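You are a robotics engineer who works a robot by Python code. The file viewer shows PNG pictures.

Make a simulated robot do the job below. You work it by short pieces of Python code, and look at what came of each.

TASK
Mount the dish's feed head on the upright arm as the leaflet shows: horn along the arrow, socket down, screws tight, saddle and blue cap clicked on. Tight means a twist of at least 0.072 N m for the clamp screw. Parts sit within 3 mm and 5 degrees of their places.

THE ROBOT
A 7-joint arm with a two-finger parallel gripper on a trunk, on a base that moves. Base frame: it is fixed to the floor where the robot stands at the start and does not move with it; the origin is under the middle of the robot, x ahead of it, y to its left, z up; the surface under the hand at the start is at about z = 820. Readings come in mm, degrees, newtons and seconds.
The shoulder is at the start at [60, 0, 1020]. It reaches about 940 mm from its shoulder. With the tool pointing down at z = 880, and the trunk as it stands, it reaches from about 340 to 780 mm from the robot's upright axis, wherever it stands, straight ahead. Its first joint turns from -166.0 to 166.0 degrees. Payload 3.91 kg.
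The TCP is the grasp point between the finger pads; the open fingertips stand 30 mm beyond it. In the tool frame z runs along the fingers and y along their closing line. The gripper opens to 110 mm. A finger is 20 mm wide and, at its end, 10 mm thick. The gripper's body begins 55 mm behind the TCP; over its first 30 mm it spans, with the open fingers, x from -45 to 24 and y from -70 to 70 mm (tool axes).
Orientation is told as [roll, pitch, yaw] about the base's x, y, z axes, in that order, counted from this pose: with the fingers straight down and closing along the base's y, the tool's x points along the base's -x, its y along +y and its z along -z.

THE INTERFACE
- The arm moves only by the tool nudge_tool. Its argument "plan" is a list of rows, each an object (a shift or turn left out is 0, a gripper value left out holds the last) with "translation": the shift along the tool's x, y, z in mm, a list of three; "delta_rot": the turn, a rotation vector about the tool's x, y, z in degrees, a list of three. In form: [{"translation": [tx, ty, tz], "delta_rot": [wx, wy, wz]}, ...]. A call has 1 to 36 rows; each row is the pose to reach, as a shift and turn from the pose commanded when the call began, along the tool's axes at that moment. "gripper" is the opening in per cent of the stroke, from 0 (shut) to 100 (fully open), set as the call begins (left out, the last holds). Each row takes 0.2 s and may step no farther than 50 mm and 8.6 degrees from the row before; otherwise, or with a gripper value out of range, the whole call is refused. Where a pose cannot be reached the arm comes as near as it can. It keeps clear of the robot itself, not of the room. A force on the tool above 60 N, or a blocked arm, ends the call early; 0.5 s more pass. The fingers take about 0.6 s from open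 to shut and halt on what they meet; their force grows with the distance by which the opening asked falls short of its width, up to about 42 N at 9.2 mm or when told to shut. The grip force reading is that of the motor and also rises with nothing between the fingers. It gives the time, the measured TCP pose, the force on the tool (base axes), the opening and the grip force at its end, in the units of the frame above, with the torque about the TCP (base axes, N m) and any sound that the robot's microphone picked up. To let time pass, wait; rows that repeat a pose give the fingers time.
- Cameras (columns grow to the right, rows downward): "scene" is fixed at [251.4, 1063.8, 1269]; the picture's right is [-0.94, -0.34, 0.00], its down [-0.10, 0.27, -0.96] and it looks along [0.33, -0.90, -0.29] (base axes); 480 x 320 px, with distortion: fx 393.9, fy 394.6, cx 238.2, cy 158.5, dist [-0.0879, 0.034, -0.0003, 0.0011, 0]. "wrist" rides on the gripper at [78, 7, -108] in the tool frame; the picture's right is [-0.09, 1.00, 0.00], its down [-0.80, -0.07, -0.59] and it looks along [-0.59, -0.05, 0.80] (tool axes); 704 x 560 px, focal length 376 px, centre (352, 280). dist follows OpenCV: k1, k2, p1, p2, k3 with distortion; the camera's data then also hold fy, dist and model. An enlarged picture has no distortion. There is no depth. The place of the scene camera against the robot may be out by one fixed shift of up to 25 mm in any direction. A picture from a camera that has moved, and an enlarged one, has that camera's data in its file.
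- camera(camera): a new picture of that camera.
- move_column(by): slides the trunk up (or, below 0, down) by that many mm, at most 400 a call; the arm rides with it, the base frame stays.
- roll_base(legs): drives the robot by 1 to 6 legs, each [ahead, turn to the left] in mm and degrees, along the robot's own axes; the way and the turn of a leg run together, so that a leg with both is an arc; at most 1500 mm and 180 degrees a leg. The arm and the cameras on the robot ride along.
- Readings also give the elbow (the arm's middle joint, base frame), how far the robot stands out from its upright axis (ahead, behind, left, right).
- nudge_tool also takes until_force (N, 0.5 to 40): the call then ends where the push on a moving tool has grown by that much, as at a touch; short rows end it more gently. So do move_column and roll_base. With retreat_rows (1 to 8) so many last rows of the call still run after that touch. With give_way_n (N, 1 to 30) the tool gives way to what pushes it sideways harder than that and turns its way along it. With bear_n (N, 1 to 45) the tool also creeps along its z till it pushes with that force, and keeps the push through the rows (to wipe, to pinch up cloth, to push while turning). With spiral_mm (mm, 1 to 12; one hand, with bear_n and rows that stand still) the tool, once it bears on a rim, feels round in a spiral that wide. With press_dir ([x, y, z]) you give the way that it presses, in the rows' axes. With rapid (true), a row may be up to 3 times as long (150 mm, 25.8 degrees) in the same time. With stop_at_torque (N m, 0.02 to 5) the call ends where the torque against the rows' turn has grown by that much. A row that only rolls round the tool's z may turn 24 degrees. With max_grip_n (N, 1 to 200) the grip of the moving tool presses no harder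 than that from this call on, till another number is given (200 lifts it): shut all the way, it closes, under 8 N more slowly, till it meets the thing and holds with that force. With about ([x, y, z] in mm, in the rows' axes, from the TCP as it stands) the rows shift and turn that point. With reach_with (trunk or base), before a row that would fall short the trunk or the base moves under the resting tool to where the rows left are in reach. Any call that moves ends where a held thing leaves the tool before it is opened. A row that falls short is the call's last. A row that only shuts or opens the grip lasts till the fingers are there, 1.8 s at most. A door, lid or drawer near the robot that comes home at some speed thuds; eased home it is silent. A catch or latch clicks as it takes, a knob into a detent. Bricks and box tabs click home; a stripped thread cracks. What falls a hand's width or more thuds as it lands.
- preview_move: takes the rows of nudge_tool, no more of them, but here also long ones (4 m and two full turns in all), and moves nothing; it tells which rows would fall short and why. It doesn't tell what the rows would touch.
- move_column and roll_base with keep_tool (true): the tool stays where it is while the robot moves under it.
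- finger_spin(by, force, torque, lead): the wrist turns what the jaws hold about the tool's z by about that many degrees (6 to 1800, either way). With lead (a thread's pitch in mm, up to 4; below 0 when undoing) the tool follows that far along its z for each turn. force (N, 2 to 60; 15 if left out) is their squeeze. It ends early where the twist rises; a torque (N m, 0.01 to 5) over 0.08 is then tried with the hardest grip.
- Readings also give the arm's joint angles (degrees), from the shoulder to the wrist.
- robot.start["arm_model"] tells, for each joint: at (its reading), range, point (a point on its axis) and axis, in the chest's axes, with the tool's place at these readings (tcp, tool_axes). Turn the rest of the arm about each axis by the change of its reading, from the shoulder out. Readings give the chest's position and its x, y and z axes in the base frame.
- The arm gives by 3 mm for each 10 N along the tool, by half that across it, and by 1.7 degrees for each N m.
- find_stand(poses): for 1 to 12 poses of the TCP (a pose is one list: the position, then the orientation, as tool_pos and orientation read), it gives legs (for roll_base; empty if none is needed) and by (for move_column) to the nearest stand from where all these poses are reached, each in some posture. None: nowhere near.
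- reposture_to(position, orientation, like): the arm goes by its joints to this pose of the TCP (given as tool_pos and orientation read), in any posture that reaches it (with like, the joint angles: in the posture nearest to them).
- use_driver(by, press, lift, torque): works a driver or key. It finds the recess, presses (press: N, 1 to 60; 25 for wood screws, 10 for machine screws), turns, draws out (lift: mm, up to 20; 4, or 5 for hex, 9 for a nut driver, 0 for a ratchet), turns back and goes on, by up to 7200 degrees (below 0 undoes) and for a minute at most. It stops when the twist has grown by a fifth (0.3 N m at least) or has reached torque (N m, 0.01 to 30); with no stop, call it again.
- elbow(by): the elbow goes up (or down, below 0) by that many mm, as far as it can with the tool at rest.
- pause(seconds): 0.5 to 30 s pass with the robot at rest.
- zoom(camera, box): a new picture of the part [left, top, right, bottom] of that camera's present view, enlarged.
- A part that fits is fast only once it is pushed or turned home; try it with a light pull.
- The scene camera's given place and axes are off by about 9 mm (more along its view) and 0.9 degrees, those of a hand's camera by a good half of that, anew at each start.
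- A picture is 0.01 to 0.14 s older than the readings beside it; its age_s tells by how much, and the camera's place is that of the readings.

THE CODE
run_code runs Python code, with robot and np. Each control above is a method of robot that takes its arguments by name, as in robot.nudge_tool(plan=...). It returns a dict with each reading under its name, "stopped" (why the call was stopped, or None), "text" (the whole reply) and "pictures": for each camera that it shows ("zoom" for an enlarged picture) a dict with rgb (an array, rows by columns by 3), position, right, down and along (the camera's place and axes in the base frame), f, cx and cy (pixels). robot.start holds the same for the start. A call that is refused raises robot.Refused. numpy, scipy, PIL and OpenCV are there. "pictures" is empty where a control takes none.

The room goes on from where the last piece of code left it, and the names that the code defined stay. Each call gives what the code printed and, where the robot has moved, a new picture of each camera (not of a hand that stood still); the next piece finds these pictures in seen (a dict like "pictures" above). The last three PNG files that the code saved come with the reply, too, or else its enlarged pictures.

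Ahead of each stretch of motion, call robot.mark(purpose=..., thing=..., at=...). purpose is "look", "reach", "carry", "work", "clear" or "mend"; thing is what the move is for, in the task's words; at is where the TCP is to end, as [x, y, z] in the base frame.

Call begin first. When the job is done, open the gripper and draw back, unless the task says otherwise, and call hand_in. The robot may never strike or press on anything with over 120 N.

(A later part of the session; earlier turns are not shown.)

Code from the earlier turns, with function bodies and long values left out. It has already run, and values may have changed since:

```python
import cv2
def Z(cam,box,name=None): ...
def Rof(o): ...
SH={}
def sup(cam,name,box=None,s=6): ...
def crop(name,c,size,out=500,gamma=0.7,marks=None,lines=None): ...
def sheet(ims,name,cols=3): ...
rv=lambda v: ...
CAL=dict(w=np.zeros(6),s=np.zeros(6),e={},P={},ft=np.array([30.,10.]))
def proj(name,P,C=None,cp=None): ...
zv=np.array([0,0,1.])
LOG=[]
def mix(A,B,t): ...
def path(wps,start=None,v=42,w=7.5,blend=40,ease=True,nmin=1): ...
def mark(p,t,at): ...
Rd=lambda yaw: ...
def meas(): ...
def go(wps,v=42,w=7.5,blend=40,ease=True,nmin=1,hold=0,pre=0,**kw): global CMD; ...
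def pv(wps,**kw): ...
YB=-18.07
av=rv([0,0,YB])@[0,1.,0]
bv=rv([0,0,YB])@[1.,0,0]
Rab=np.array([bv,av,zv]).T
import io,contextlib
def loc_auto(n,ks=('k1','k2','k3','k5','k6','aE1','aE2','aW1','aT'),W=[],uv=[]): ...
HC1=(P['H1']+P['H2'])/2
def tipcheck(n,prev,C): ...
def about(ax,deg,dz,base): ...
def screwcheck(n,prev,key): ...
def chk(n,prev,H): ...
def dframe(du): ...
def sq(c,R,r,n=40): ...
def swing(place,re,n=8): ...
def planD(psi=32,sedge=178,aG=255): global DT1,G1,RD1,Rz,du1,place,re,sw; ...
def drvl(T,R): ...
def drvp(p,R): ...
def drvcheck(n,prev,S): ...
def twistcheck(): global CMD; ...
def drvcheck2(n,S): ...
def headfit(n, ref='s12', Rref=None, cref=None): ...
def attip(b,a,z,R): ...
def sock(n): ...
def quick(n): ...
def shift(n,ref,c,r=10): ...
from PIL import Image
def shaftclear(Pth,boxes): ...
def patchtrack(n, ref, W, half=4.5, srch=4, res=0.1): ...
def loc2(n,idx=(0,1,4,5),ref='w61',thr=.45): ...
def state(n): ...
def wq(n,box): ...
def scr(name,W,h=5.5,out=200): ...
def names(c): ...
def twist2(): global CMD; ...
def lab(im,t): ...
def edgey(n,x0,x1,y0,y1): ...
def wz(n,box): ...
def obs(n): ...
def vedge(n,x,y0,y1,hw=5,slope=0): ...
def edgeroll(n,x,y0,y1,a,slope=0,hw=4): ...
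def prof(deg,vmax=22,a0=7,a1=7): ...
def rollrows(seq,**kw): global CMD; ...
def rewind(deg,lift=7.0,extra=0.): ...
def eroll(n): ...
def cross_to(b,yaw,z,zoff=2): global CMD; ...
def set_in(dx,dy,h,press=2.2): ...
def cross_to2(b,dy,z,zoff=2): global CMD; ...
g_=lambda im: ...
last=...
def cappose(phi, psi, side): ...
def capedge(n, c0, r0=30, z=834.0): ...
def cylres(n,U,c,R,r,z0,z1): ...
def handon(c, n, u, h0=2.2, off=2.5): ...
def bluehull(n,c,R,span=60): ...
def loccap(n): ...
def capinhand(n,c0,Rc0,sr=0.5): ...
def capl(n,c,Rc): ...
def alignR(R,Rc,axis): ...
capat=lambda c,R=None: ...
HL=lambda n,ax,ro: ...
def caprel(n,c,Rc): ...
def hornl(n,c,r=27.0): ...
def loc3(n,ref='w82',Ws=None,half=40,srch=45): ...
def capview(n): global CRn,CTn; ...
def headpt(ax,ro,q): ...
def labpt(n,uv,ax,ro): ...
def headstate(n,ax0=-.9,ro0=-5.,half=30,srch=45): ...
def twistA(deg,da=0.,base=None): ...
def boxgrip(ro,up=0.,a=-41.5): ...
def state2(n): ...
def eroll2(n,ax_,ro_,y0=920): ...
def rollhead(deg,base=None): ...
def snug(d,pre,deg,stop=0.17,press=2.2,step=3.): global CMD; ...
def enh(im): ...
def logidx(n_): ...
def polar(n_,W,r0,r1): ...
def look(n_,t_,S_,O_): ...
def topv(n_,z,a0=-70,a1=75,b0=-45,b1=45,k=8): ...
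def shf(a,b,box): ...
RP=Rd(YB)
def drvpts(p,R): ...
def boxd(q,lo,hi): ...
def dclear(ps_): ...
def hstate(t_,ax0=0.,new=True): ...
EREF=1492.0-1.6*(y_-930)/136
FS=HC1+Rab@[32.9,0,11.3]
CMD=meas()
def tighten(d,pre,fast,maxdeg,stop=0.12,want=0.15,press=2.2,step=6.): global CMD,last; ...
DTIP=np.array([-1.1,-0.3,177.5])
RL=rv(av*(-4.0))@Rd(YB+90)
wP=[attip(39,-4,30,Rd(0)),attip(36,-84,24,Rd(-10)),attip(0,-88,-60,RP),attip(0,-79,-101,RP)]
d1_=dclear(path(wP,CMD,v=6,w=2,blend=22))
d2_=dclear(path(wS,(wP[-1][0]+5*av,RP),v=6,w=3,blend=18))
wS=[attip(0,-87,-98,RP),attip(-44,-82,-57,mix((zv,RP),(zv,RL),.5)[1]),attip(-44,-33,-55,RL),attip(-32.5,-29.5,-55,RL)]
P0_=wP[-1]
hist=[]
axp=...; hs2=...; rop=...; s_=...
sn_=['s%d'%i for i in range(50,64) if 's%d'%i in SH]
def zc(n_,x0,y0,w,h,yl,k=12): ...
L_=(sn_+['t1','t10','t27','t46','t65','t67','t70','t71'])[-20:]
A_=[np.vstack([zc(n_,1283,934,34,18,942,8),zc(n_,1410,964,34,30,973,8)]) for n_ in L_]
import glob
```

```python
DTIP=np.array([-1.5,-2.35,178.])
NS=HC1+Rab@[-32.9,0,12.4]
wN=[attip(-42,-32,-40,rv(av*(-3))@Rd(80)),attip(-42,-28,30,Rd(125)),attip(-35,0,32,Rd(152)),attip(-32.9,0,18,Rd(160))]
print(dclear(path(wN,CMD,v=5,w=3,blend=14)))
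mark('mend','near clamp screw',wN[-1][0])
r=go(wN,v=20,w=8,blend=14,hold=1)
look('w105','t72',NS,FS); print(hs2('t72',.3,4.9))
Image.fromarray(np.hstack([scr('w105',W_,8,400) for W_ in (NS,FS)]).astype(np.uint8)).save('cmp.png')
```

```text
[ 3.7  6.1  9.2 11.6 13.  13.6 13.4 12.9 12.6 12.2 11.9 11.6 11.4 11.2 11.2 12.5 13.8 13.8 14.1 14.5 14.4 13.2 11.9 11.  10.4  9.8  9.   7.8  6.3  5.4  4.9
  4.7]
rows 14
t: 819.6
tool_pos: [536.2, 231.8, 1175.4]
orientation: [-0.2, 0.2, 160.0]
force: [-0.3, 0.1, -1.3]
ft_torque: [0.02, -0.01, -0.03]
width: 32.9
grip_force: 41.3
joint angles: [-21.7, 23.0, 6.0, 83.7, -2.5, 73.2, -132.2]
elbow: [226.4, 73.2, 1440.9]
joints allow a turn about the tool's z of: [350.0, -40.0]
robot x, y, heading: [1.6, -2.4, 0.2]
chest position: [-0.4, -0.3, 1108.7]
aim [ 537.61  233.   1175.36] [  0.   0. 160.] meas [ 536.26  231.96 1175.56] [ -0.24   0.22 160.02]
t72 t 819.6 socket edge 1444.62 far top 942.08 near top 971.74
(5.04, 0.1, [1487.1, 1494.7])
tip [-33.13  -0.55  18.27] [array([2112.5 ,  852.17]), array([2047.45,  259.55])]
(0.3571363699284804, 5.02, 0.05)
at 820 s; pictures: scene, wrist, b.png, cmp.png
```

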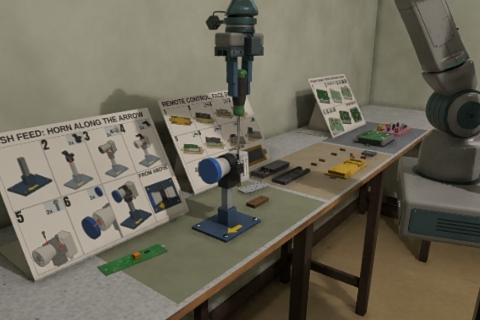

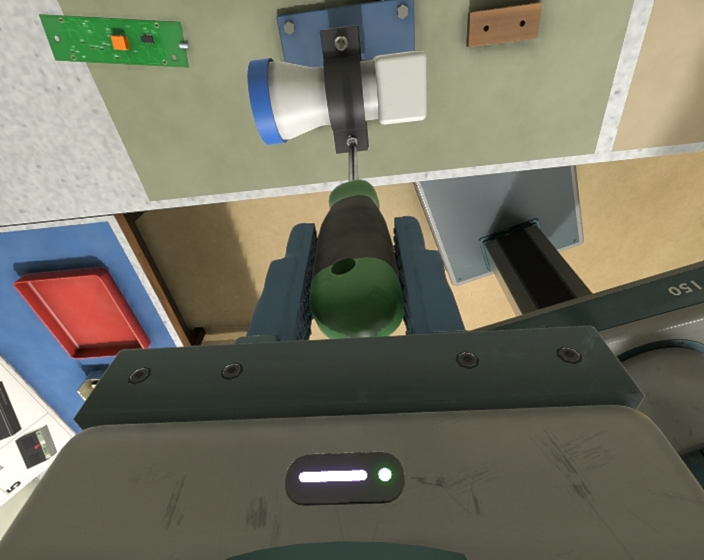

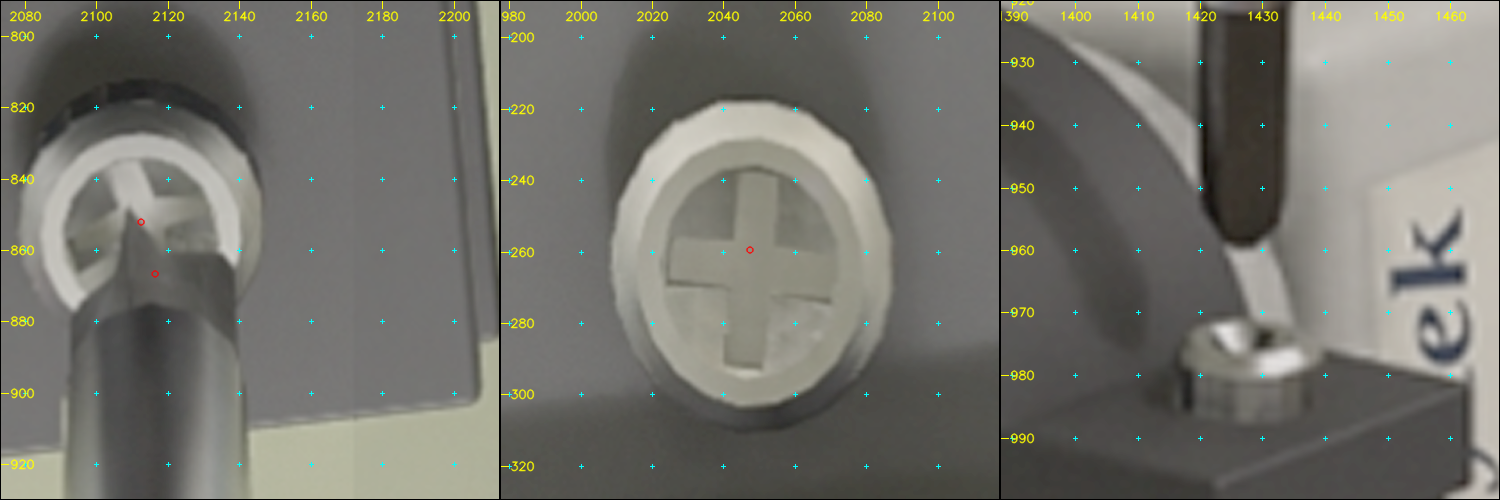

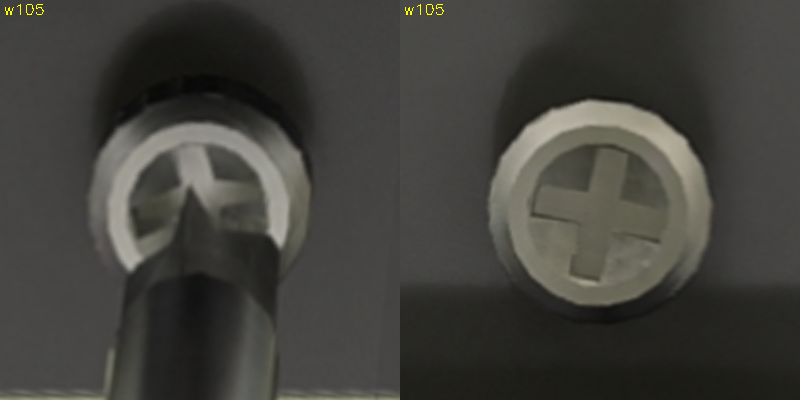

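```python
def rep(r):
    global last,CMD
    LOG.append({k:v for k,v in r.items() if k!='pictures'}); last=r; CMD=meas()
    print(r['t'],'tip',((np.array(r['tool_pos'])+Rof(r['orientation'])@DTIP-HC1)@Rab).round(1),'yaw',r['orientation'][2],'screw %.0f'%((-38-r['orientation'][2])%90),'F',r['force'],'T',r['ft_torque'],r['stopped'],[l for l in r['text'].split('\n') if 'heard' in l],r["joints allow a turn about the tool's z of"]); return r
def stroke(d,pre,A,stop,press=2.2):
    dx,dy,h=[float(x) for x in d]; zi=h+3.3+press
    seq=[(h*.45,pre*.6),(h-1.2,pre),(h+1.5,pre),(zi-1,pre),(zi,pre+3)]+[(zi+a*.8/360,pre+a) for a in A]
    assert len(seq)<=36,len(seq)
    return rep(robot.nudge_tool(plan=[dict(translation=[dx,dy,float(z)],delta_rot=[0,0,float(a)]) for z,a in seq],about=[float(x) for x in DTIP],stop_at_torque=stop))
def more(A,stop):
    dz=max(0,(7-last['force'][2])*.3)
    return rep(robot.nudge_tool(plan=[dict(translation=[0,0,float(dz+a*.8/360)],delta_rot=[0,0,float(a)]) for a in A],about=[float(x) for x in DTIP],stop_at_torque=stop))
def tops(t_,ax,ro):
    o=hs2(t_,ax,ro); print(t_,'axial %.2f roll %.2f res %.2f'%o,'far %.2f near %.2f'%(edgey(t_,1298,1301,934,945),edgey(t_,1424,1427,965,977))); return o
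mark('mend','near clamp screw',attip(-32.9,0,8.4,Rd(-125))[0])
A_=list(3+prof(262,vmax=21,a0=8,a1=7)); A_+=list(A_[-1]+2.5*np.arange(1,15))
stroke([-0.7,-0.5,6.2],0,A_,0.2)
tops('t73',.3,5)
wz('w106',[240,0,480,190]); Image.fromarray(np.hstack([scr('w106',W_,8,300) for W_ in (NS,FS)]+[cv2.resize(zc('t73',1410,964,34,30,973,10),(340,300))]).astype(np.uint8)).save('cmp.png')
```

```text
825.2 tip [-32.4  -0.7   8.4] yaw -76.7 screw 39 F [-0.7, -0.4, 0.0] T [-0.02, 0.17, 0.01] stopped in row 19: the torque grew by the amount asked; the commanded pose is now the measured one [] [110.0, -280.0]
t73 axial 0.34 roll 5.26 res 0.04 far 942.10 near 973.06
at 825 s; pictures: scene, wrist, cmp.png
```

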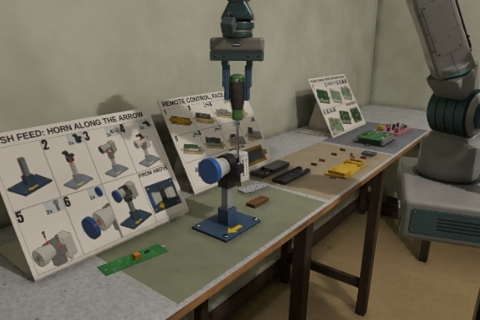

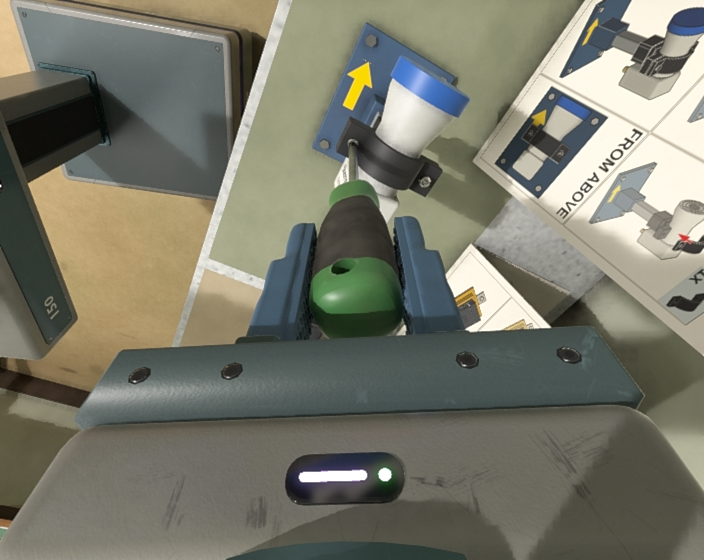

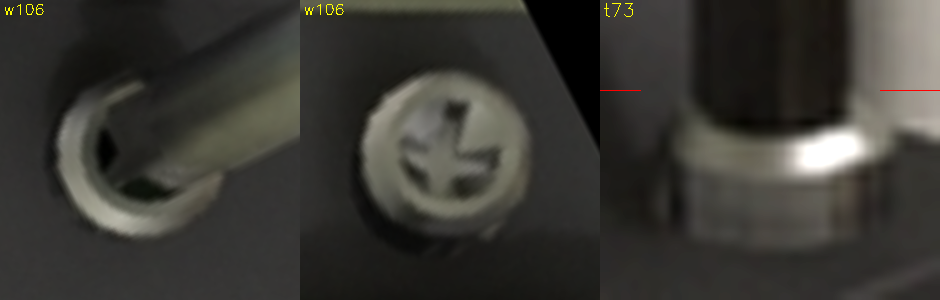

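```python
more(np.arange(1,62,2.5),0.22)
tops('t74',.3,5)
print(shf('t46','t74',(1412,979,1444,995)),shf('t46','t73',(1412,979,1444,995)))
wz('w107',[240,0,480,190]); Image.fromarray(np.hstack([scr('w107',W_,8,300) for W_ in (NS,FS)]+[cv2.resize(zc(n_,1410,964,34,30,973,10),(340,300)) for n_ in ('t74','t11')]).astype(np.uint8)).save('cmp.png')
```

```text
833.6 tip [-33.5  -0.    9.3] yaw -137.8 screw 10 F [-1.3, -0.5, 5.6] T [0.01, 0.23, 0.11] None [] [50.0, -340.0]
t74 axial 0.39 roll 5.07 res 0.06 far 942.23 near 974.67
(array([-0.16,  0.09], dtype=float32), 0.979) (array([-0.35,  0.14], dtype=float32), 0.939)
at 834 s; pictures: scene, wrist, cmp.png
```

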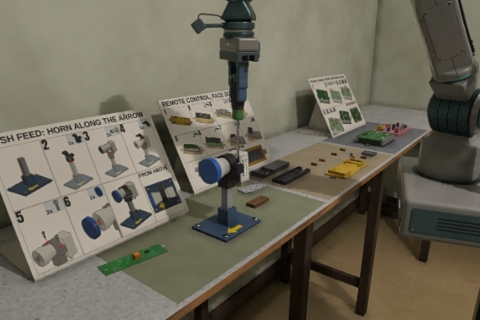

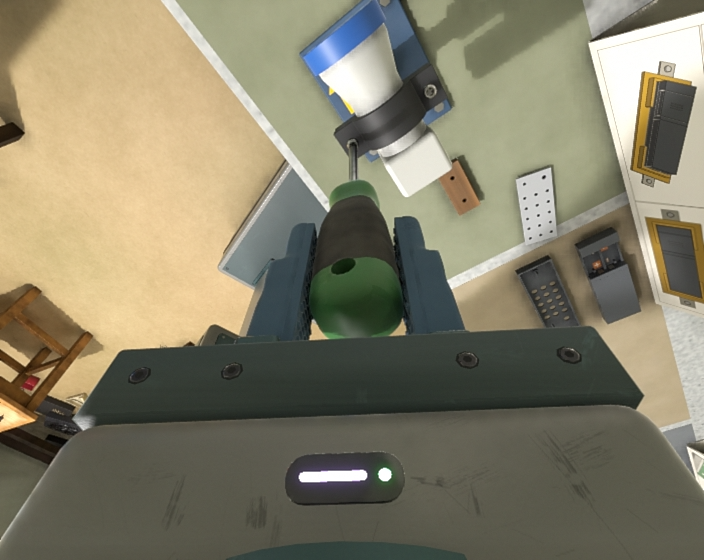

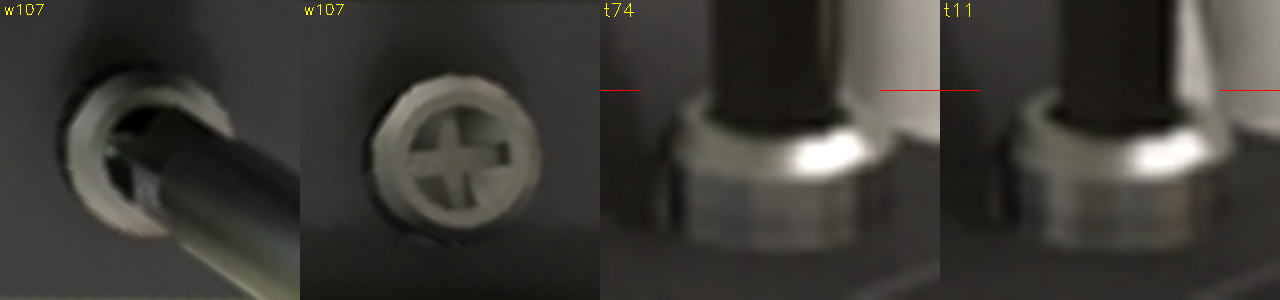

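```python
wz('w108',[300,100,417,193])
sheet([crop('w108',(2116,865),120,600,.6)],'b.png',1)
im=np.asarray(Image.open('b.png').convert('RGB')).astype(float); Image.fromarray((np.clip(im/150,0,1)**.6*255).astype(np.uint8)).save('b.png')
# sub-pixel heights: average over shifted zoom boxes
def fine(name,box=(206,150,250,172),n=6):
    acc=None; b=SH['s0']
    for i in range(n):
        w=box[2]-box[0]+i; bx=[box[0]-i//2,box[1]-i%3,box[0]-i//2+w,box[1]-i%3+int(round(w*2/3))]
        p=Z('scene',bx); k=b['f']/p['f']*4
        M=np.array([[k,0,(b['cx']-1270)*4-k*p['cx']+0.5*k-0.5],[0,k,(b['cy']-920)*4-k*p['cy']+0.5*k-0.5]])
        im=cv2.warpAffine(np.asarray(p['rgb']).astype(np.float32),M,(840,500),flags=cv2.INTER_CUBIC); acc=im if acc is None else acc+im
        if i==0: print(p['f'],np.asarray(p['rgb']).shape)
    return acc/n
FI={}; FI['a']=fine('a'); Image.fromarray(np.clip(cv2.resize(FI['a'],None,fx=2,fy=2)*1.3,0,255).astype(np.uint8)).save('a.png')
```

```text
4291.8 (320, 480, 3)
at 838 s; pictures: b.png, a.png
```

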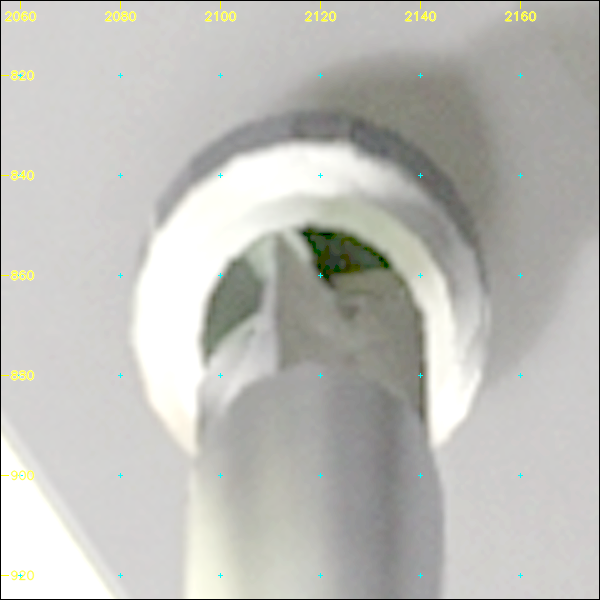

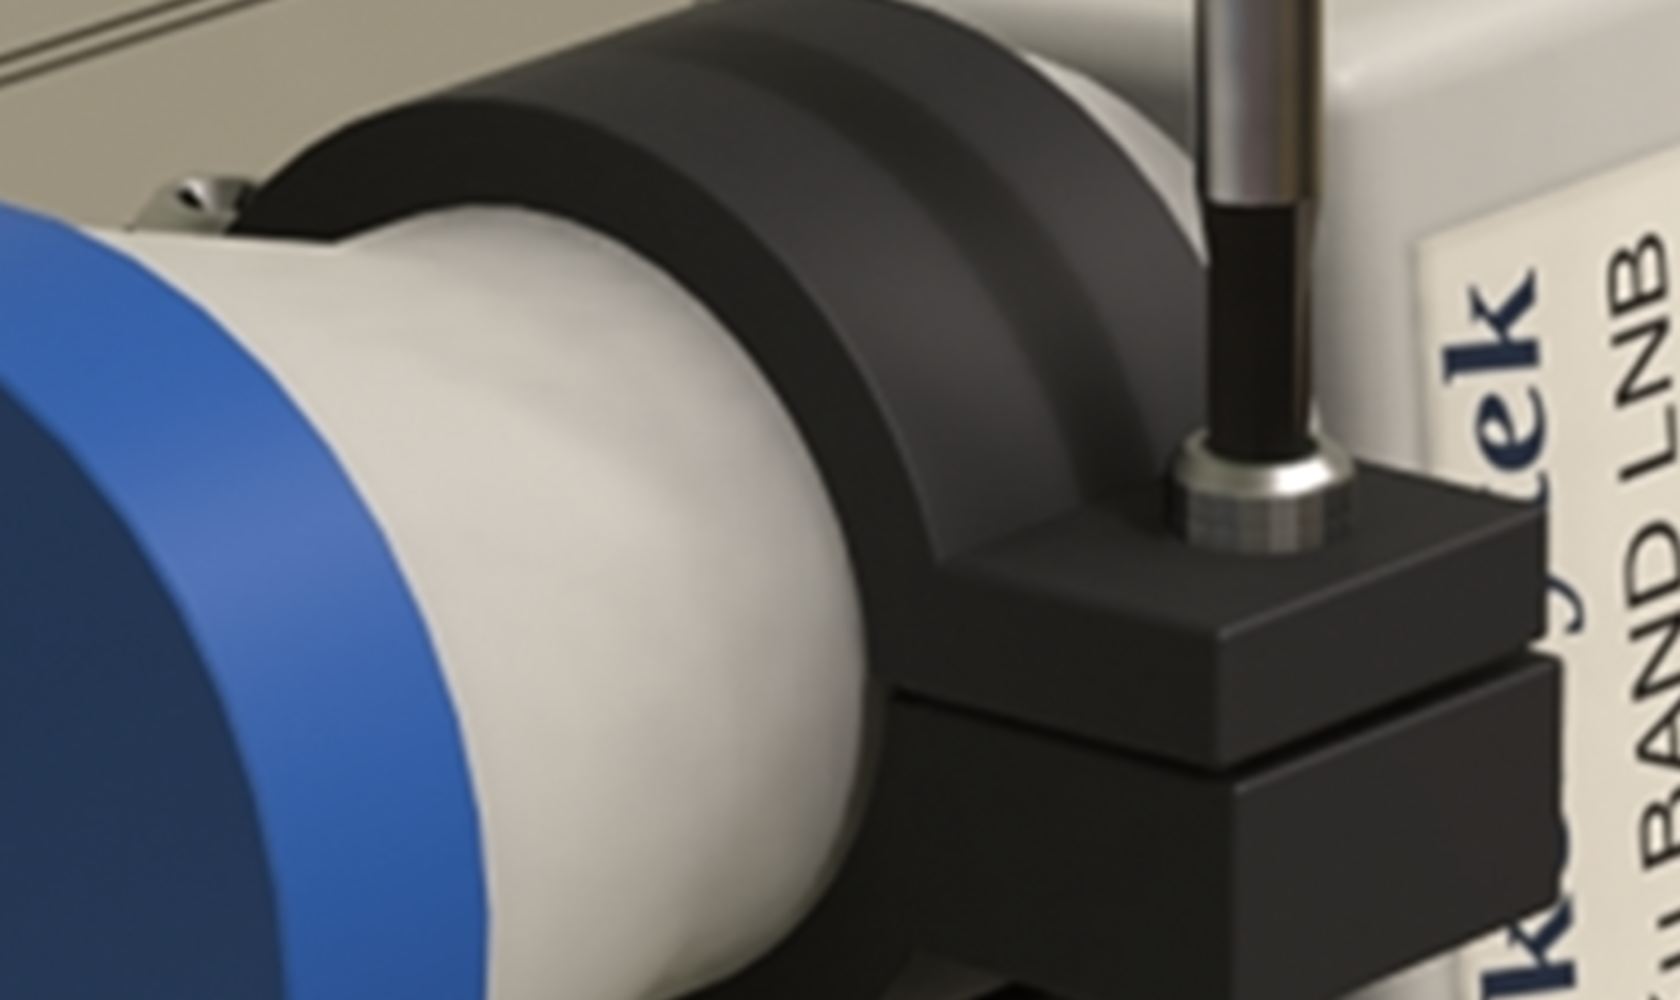

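```python
def rebite(deg):
    seq=[(-3,-2),(-8,-3)]+[(-8,-3-a) for a in prof(deg,a0=10,a1=8)]+[(-4,-3-deg),(0,-3-deg)]
    return rep(robot.nudge_tool(plan=[dict(translation=[0,0,float(z)],delta_rot=[0,0,float(a)]) for z,a in seq],about=[float(x) for x in DTIP]))
def more(A,stop,F=10):
    dz=max(0,(F-last['force'][2])*.3)
    return rep(robot.nudge_tool(plan=[dict(translation=[0,0,float(dz+a*.8/360)],delta_rot=[0,0,float(a)]) for a in A],about=[float(x) for x in DTIP],stop_at_torque=stop))
rebite(90)
more(list(np.arange(3,64,5.))+list(np.arange(65.5,96,2.5)),0.24)
tops('t75',.3,5)
print(shf('t46','t75',(1412,979,1444,995)))
wz('w109',[240,0,480,190]); Image.fromarray(np.hstack([scr('w109',W_,8,300) for W_ in (NS,FS)]+[cv2.resize(zc(n_,1410,964,34,30,973,10),(340,300)) for n_ in ('t75','t11')]).astype(np.uint8)).save('cmp.png')
```

```text
843.0 tip [-33.   -0.7   8.6] yaw -44.8 screw 7 F [-1.1, 0.7, 3.7] T [-0.06, 0.12, -0.02] None [] [140.0, -250.0]
844.3 tip [-32.6  -1.5   9. ] yaw -54.3 screw 16 F [0.1, -0.2, 1.7] T [-0.03, 0.02, -0.01] stopped in row 4: the torque grew by the amount asked; the commanded pose is now the measured one [] [130.0, -260.0]
t75 axial 0.12 roll 5.08 res 0.05 far 942.19 near 973.89
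(array([-0.14,  0.09], dtype=float32), 0.965)
at 845 s; pictures: scene, wrist, cmp.png
```

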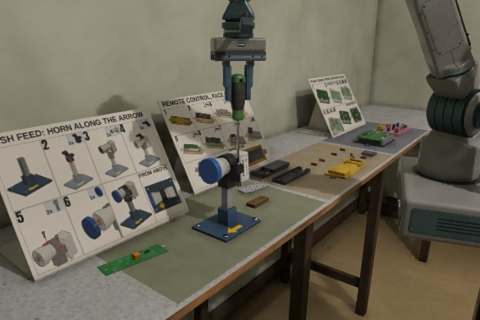

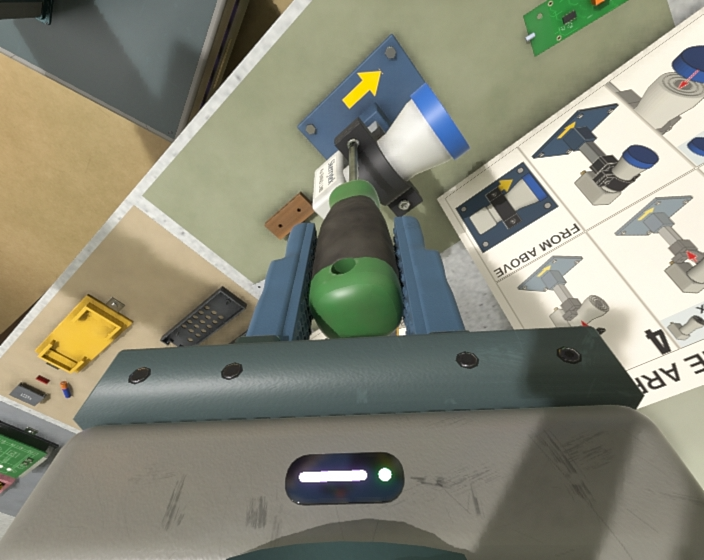

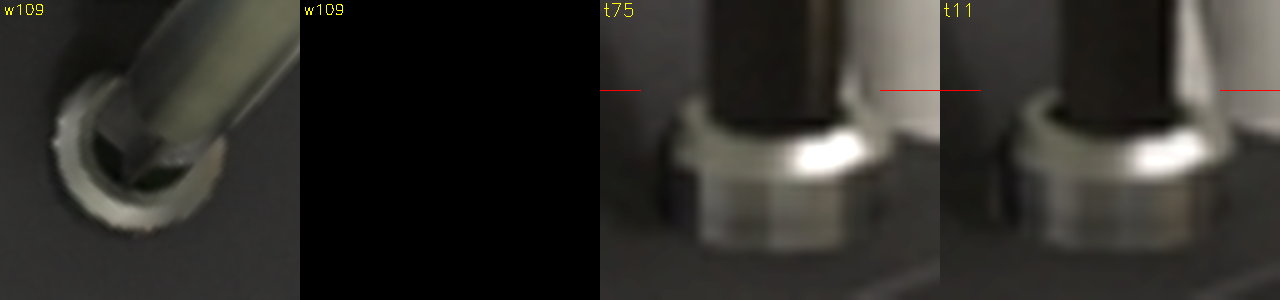

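```python
more(np.arange(1,72,2.),0.24)
if last['stopped'] is None: more(np.arange(1.5,19,1.5),float(max(.1,0.24-max(0,last['ft_torque'][2]))))
tops('t76',.3,5)
print(shf('t46','t76',(1412,979,1444,995)))
wz('w110',[240,0,480,190]); Image.fromarray(np.hstack([scr('w110',W_,8,300) for W_ in (NS,FS)]+[cv2.resize(zc(n_,1410,964,34,30,973,10),(340,300)) for n_ in ('t76','t75','t11')]).astype(np.uint8)).save('cmp.png')
```

```text
856.0 tip [-33.6  -1.   10. ] yaw -96.0 screw 58 F [-0.1, 0.2, 0.6] T [-0.02, -0.03, 0.15] stopped in row 23: the torque grew by the amount asked; the commanded pose is now the measured one [] [90.0, -300.0]
t76 axial -0.07 roll 5.11 res 0.05 far 941.99 near nan
(array([-0.07,  0.05], dtype=float32), 0.978)
at 856 s; pictures: scene, wrist, cmp.png
```

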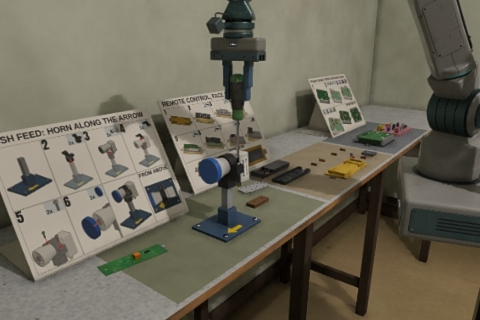

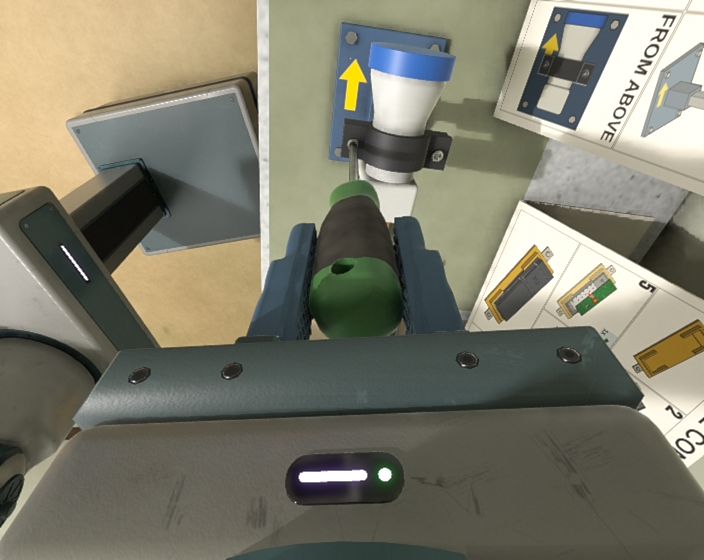

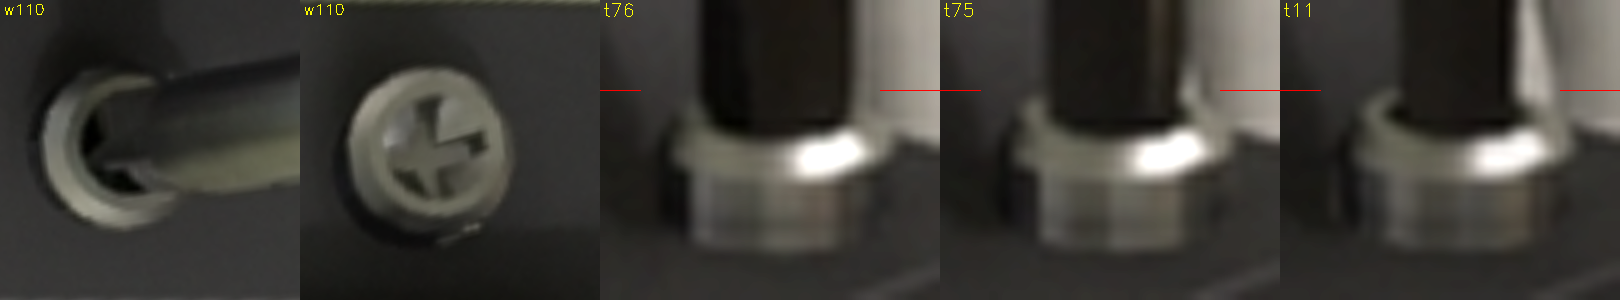

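```python
def archfit(n_):
    # sub-pixel outline of the clamp's front arch against the leaflet, and its top
    g=cv2.cvtColor(SH[n_]['rgb'],cv2.COLOR_RGB2GRAY).astype(float); out=[]
    for x in range(1336,1360):
        y0=int(round(932.5-(x-1336)*0.36))-6; col=g[y0:y0+13,x]; t=col[:2].mean(); b_=col[-2:].mean()
        out.append(y0+np.clip((col-b_)/(t-b_),0,1).sum()+(x-1348)*0.36)
    return np.mean(out),np.std(out)
for n_ in ['s21','s25','s28','s32','s34','s38','s42','s44','s45','s47','s48','s49','s54','s55','s57','s60','s63','s51','t1','t5','t11','t12','t14','t16','t18','t20','t23','t27','t31','t33','t34','t36','t38','t40','t43','t46','t49','t52','t54','t59','t64','t65','t67','t70','t72','t73','t74','t75','t76']:
    try: print(n_,logidx(n_) if n_[0]=='s' else '','%.2f %.2f'%archfit(n_))
    except Exception as e: print(n_,'fail')
sheet([crop('t76',(1350,930),80,500,.6)],'b.png',1)
```

```text
s21 29 926.34 1.63
s25 33 925.59 1.76
s28 35 925.47 1.79
s32 39 925.42 1.63
s34 41 925.43 1.68
s38 46 925.79 0.95
s42 15 925.78 1.43
s44 15 925.60 1.41
s45 15 926.18 1.67
s47 15 925.13 1.53
s48 15 925.17 1.56
s49 15 925.19 1.58
s54 69 925.31 1.36
s55 70 924.72 0.75
s57 72 924.73 0.60
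s60 15 924.71 0.86
s63 15 925.69 1.61
s51 15 925.28 1.47
t1  925.36 1.05
t5  925.37 1.08
t11  925.12 1.17
t12  924.74 1.01
t14  925.15 1.57
t16  925.62 1.64
t18  925.56 1.35
t20  925.56 1.24
t23  925.78 1.42
t27  924.96 1.19
t31  926.05 1.58
t33  925.42 1.30
t34  925.09 1.45
t36  924.88 1.22
t38  924.62 0.73
t40  925.23 0.83
t43  925.29 0.82
t46  925.38 0.80
t49  926.88 1.82
t52  925.23 0.90
t54  925.19 0.96
t59  925.34 0.96
t64  925.07 0.98
t65  925.01 0.91
t67  924.91 0.87
t70  925.37 1.03
t72  924.70 1.02
t73  925.08 1.00
t74  925.13 1.04
t75  925.02 1.00
t76  925.07 1.05
at 856 s; pictures: b.png
```

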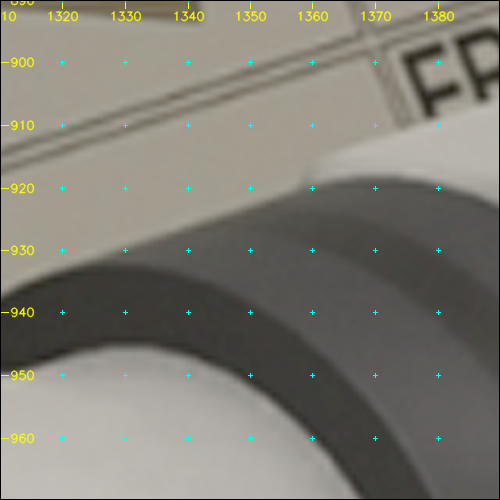

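```python
def archfit(n_):
    g=cv2.cvtColor(SH[n_]['rgb'],cv2.COLOR_RGB2GRAY).astype(float); out=[]
    for x in range(1324,1352):
        y0=int(round(930-(x-1329)*0.345))-5; col=g[y0:y0+10,x]; t=col[:2].mean(); b_=col[-2:].mean()
        out.append(y0+np.clip((col-b_)/(t-b_),0,1).sum()+(x-1338)*0.345)
    return np.mean(out),np.std(out)
o_=[]
for n_ in ['s25','s28','s32','s34','s38','s42','s44','s45','s47','s48','s49','s54','s55','s57','s60','s63','s51','t1','t5','t11','t12','t14','t16','t18','t20','t23','t27','t31','t33','t34','t36','t38','t40','t43','t46','t49','t52','t54','t59','t64','t65','t67','t70','t72','t73','t74','t75','t76']:
    o_.append('%s %.2f(%.2f)'%((n_,)+archfit(n_)))
print('; '.join(o_))
```

```text
s25 925.93(0.17); s28 925.97(0.16); s32 926.05(0.16); s34 926.00(0.15); s38 926.09(0.13); s42 926.05(0.17); s44 926.20(0.20); s45 926.22(0.23); s47 926.35(0.21); s48 926.35(0.21); s49 926.31(0.18); s54 926.78(0.22); s55 927.01(0.16); s57 927.02(0.12); s60 926.88(0.15); s63 926.05(0.20); s51 926.27(0.18); t1 927.06(0.25); t5 927.03(0.24); t11 927.06(0.24); t12 926.75(0.17); t14 926.27(0.18); t16 926.20(0.20); t18 926.18(0.17); t20 926.27(0.17); t23 926.26(0.20); t27 926.59(0.21); t31 925.88(0.20); t33 926.25(0.18); t34 926.32(0.18); t36 926.46(0.19); t38 927.17(0.18); t40 927.34(0.23); t43 927.42(0.21); t46 927.43(0.20); t49 926.88(0.55); t52 927.20(0.22); t54 926.94(0.20); t59 926.90(0.24); t64 926.80(0.18); t65 926.81(0.16); t67 926.93(0.17); t70 927.09(0.23); t72 926.66(0.14); t73 927.18(0.21); t74 927.20(0.22); t75 927.18(0.22); t76 927.19(0.21)
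at 856 s; pictures: none, as the robot has not moved
```

```python
r=rep(robot.pause(seconds=0.5))
more(np.arange(0.5,36,1.),float(max(.1,0.25-max(0,last['ft_torque'][2]))))
tops('t77',0,5); print(archfit('t77'))
```

```text
Traceback (most recent call last):
  File "code246", line 1, in <module>
    r=rep(robot.pause(seconds=0.5))
  File "code239", line 4, in rep
    print(r['t'],'tip',((np.array(r['tool_pos'])+Rof(r['orientation'])@DTIP-HC1)@Rab).round(1),'yaw',r['orientation'][2],'screw %.0f'%((-38-r['orientation'][2])%90),'F',r['force'],'T',r['ft_torque'],r['stopped'],[l for l in r['text'].split('\n') if 'heard' in l],r["joints allow a turn about the tool's z of"]); return r
                                                                                                                                                                                                                                                                       ~^^^^^^^^^^^^^^^^^^^^^^^^^^^^^^^^^^^^^^^^^^^^^
KeyError: "joints allow a turn about the tool's z of"
at 860 s; pictures: scene, wrist
```

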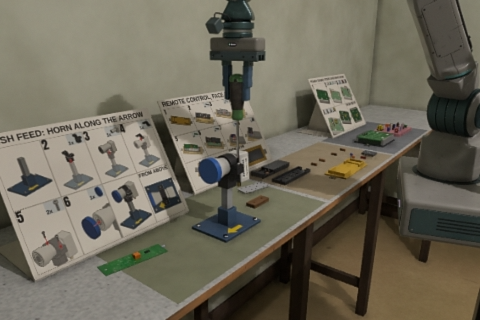

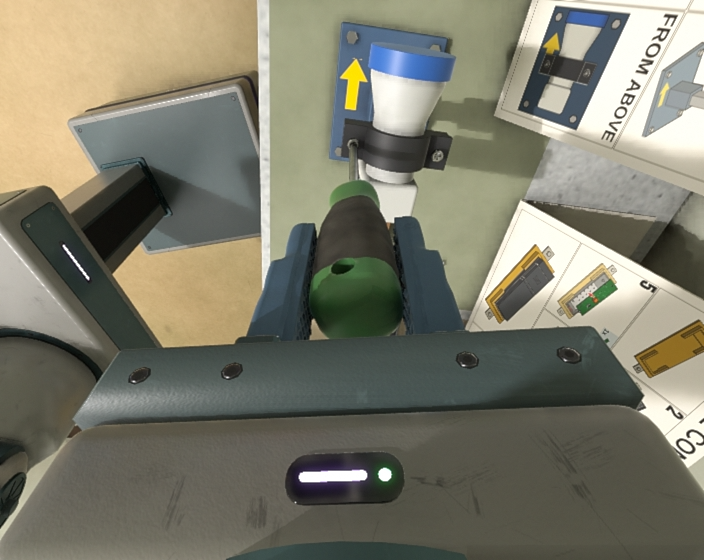

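```python
print(last['text'])
def rep(r):
    global last,CMD
    LOG.append({k:v for k,v in r.items() if k!='pictures'}); last=r; CMD=meas()
    print(r['t'],'tip',((np.array(r['tool_pos'])+Rof(r['orientation'])@DTIP-HC1)@Rab).round(1),'yaw',r['orientation'][2],'screw %.0f'%((-38-r['orientation'][2])%90),'F',r['force'],'T',r['ft_torque'],r['stopped'],[l for l in r['text'].split('\n') if 'heard' in l],r.get("joints allow a turn about the tool's z of")); return r
wz('w111',[300,100,417,193]); sup('wrist','w112',[290,240,410,335]); 
sheet([crop('w111',(2116,865),120,500,.6),crop('w92',(2120,1620),600,500,.6),crop('w112',(2120,1620),600,500,.6)],'b.png',3)
```

```text
t: 859.9
tool_pos: [540.2, 237.2, 1166.0]
orientation: [0.0, -0.6, -96.1]
force: [-1.0, 0.2, 0.5]
mean force: [-1.06, -0.32, 0.08]
ft_torque: [-0.11, 0.14, 0.25]
width: 33.2
grip_force: 42.2
joint angles: [-55.6, 29.5, -43.0, 83.2, 19.8, 75.4, 107.3]
elbow: [199.5, 158.3, 1426.9]
trunk travel left (down, up): [-554.0, 56.0]
robot x, y, heading: [1.6, -2.4, 0.2]
stands out: [597.0, 250.0, 342.0, 258.0]
chest position: [-0.3, -0.2, 1109.2]
chest axes: [[1.0, 0.0, 0.0], [0.0, 1.0, -0.0001], [0.0, 0.0001, 1.0]]
at 864 s; pictures: b.png
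```

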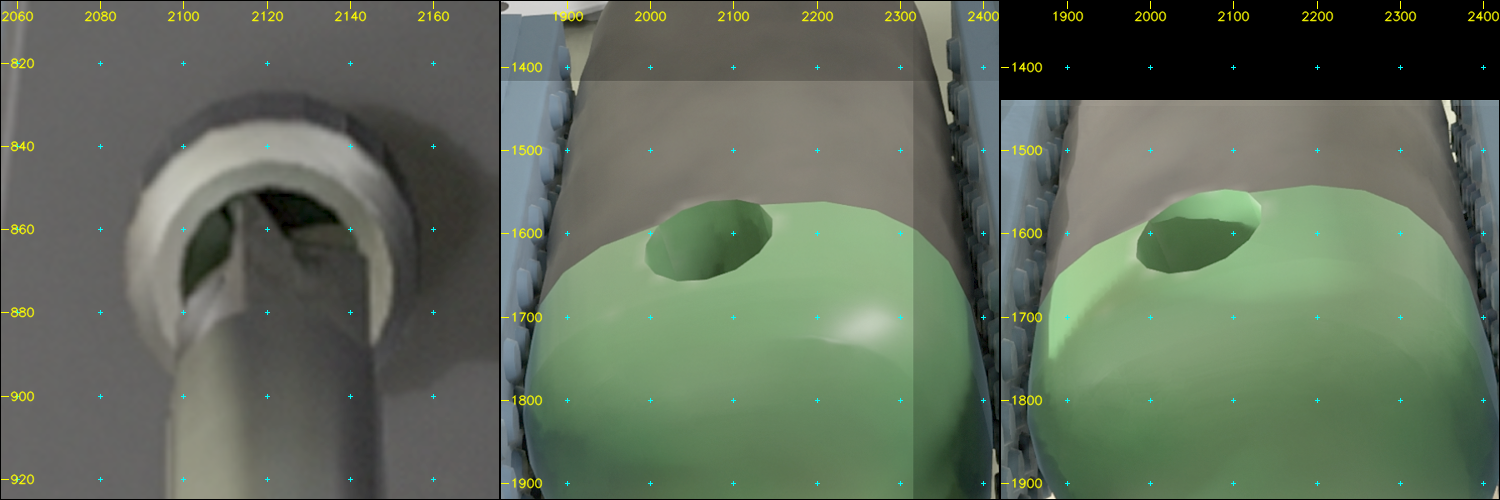

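```python
DTIP=np.array([-1.6,-1.9,177.8]); NS=HC1+Rab@[-32.9,0,11.8]; FS=HC1+Rab@[32.9,0,11.5]
CMD=meas()
wX=[(CMD[0]+[0,0,10],rv([0,0,4])@CMD[1]),attip(-31,0,40,Rd(-82)),attip(31,0,40,Rd(-32)),attip(32.9,0,17,Rd(-15))]
print(dclear(path(wX,CMD,v=5,w=4,blend=10)))
mark('mend','far clamp screw',wX[-1][0])
r=go(wX,v=16,w=8.2,blend=10,hold=1)
look('w113','t77',FS,NS); tops('t77',0,5)
Image.fromarray(np.hstack([scr('w113',W_,8,400) for W_ in (NS,FS)]).astype(np.uint8)).save('cmp.png')
```

```text
[ 0.1  4.   4.3  3.9  4.6  7.3 10.  10.8 10.8 10.8 10.8 10.8 10.8 10.8 10.8 10.8 10.8 10.8 10.4  8.7  5.6  3.9  4.3  4.6  4.7]
rows 13
t: 869.8
tool_pos: [598.7, 217.1, 1171.3]
orientation: [0.4, -0.1, -15.3]
force: [0.5, -0.5, -1.2]
ft_torque: [0.0, -0.01, -0.04]
width: 33.2
grip_force: 41.9
joint angles: [-36.4, 32.9, -24.2, 70.9, 13.4, 78.5, 28.5]
elbow: [259.8, 127.3, 1410.0]
joints allow a turn about the tool's z of: [160.0, -220.0]
robot x, y, heading: [1.6, -2.4, 0.2]
chest position: [0.0, -0.1, 1109.2]
aim [ 598.5   217.56 1174.16] [  0.   0. -15.] meas [ 599.06  218.   1172.06] [  0.33  -0.14 -15.37]
t77 t 869.8 socket edge 1446.05 far top 941.87 near top 973.63
(5.16, 0.05, [1488.4, 1496.2])
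tip [33.77  1.97 15.23] [array([2104.51,  852.71]), array([2083.77,  252.12])]
t77 axial -0.49 roll 5.15 res 0.05 far 942.15 near 973.84
at 870 s; pictures: scene, wrist, b.png, cmp.png
```

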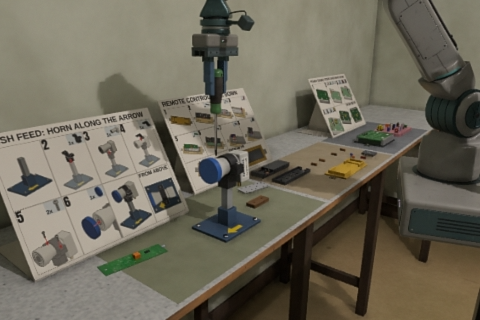

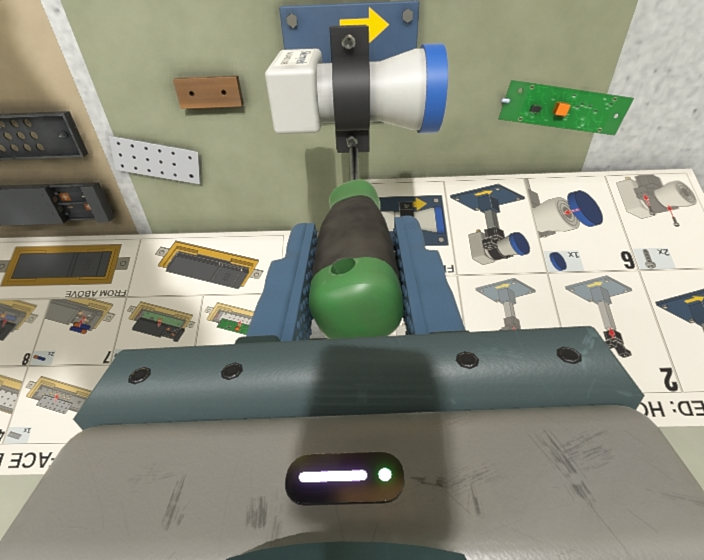

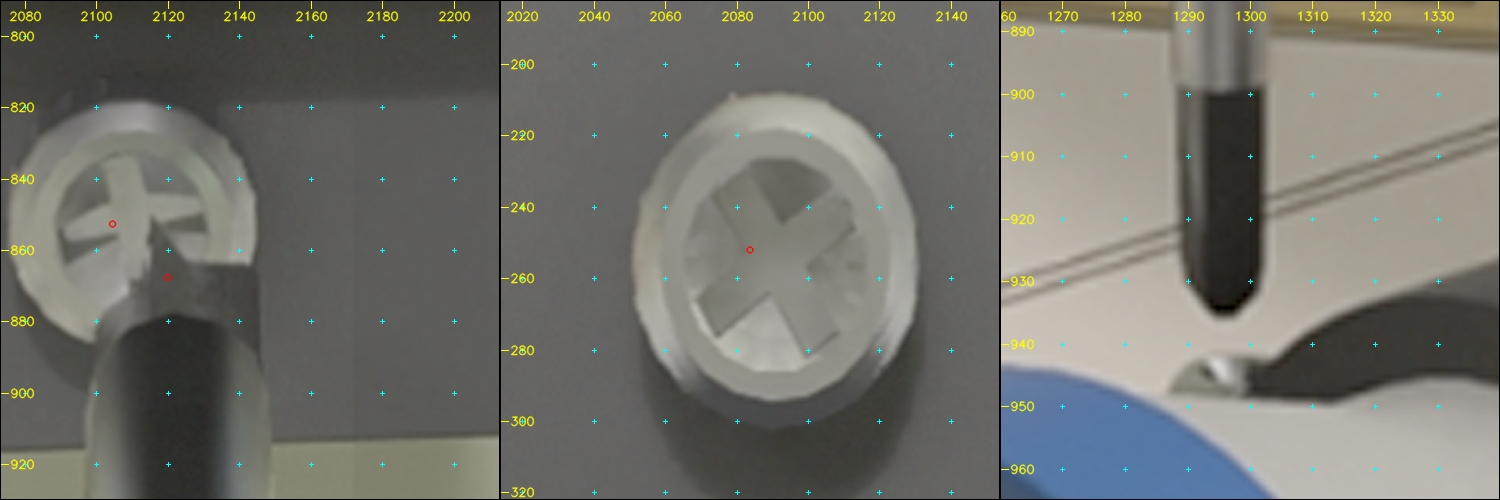

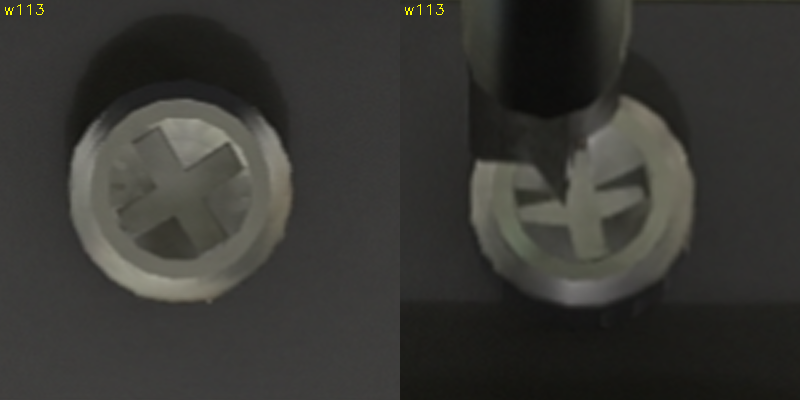

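```python
mark('mend','far clamp screw',attip(32.9,0,8.,Rd(-85))[0])
r=stroke([0.6,-1.5,3.3],8,list(3+2.3*np.arange(1,32)),0.23,press=2.8)
for it in range(3):
    if r['stopped'] and r['ft_torque'][2]>=0.11: break
    room=r["joints allow a turn about the tool's z of"][0]
    if room<20: break
    st=1.4 if r['stopped'] else 2.
    r=more(np.arange(1,min(room-10,st*35),st),float(max(.1,0.23-max(0,r['ft_torque'][2]))))
tops('t78',-.5,5); print(archfit('t78'))
```

```text
871.7 tip [33.3 -0.6  8.1] yaw -28.6 screw 81 F [-0.1, 0.8, -0.4] T [0.08, -0.01, 0.04] stopped in row 8: the torque grew by the amount asked; the commanded pose is now the measured one [] [150.0, -230.0]
873.0 tip [33.5 -0.5  8.1] yaw -30.5 screw 82 F [-0.5, 0.2, -0.1] T [-0.07, -0.02, 0.02] stopped in row 4: the torque grew by the amount asked; the commanded pose is now the measured one [] [150.0, -240.0]
874.1 tip [33.6 -1.2  7.8] yaw -32.7 screw 85 F [0.3, -0.2, 1.2] T [-0.02, -0.02, 0.02] stopped in row 4: the torque grew by the amount asked; the commanded pose is now the measured one [] [150.0, -240.0]
875.3 tip [33.8 -1.3  7.8] yaw -34.7 screw 87 F [0.0, -0.5, 1.3] T [-0.02, 0.0, -0.02] stopped in row 4: the torque grew by the amount asked; the commanded pose is now the measured one [] [140.0, -240.0]
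t78 axial -0.64 roll 5.22 res 0.05 far 940.89 near 974.02
(np.float64(927.203814654485), np.float64(0.18090046727501946))
at 876 s; pictures: scene, wrist, 2911_zoom.png
```

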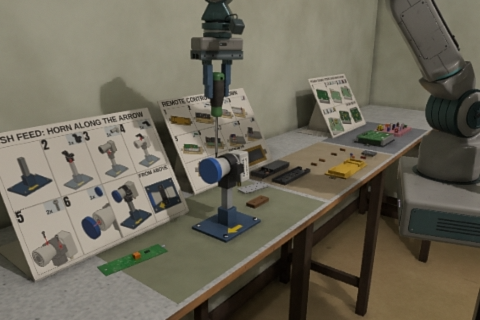

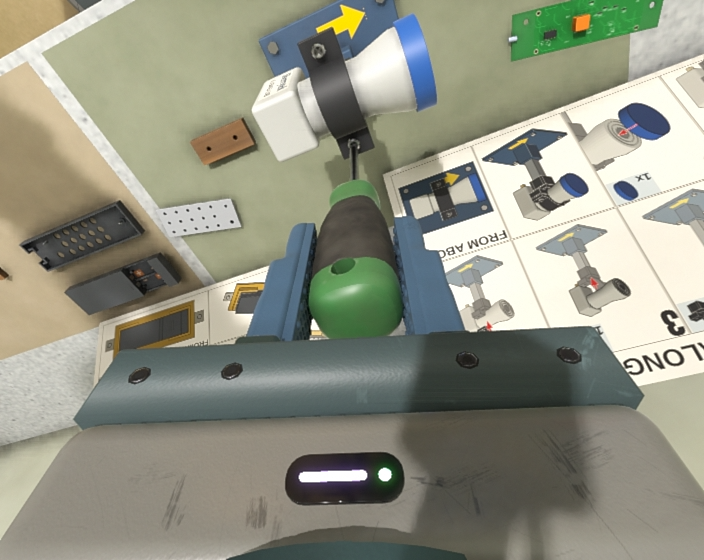

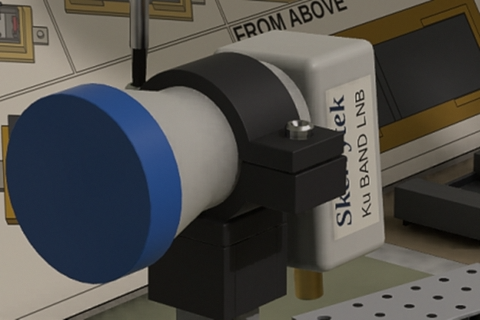

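```python
r=more(np.arange(0.5,36,1.),0.3,F=7)
if r['stopped'] is None: r=more(np.arange(1,36,1.),float(max(.1,0.3-max(0,r['ft_torque'][2]))),F=7)
tops('t79',-.6,5); print(archfit('t79'))
wz('w114',[220,0,500,222]); Image.fromarray(np.hstack([scr('w114',W_,8,300) for W_ in (NS,FS)]).astype(np.uint8)).save('cmp.png')
```

```text
891.8 tip [33.7 -1.1  8.3] yaw -70.0 screw 32 F [-0.4, -0.7, 3.9] T [0.0, 0.12, 0.16] None [] [110.0, -280.0]
895.9 tip [32.4 -1.7  8.5] yaw -80.4 screw 42 F [-0.1, -0.3, -0.3] T [0.0, -0.05, 0.02] stopped in row 12: the torque grew by the amount asked; the commanded pose is now the measured one [] [100.0, -290.0]
t79 axial -1.19 roll 5.28 res 0.07 far 940.35 near 971.69
(np.float64(927.2075311908845), np.float64(0.17429249744692785))
at 896 s; pictures: scene, wrist, cmp.png
```

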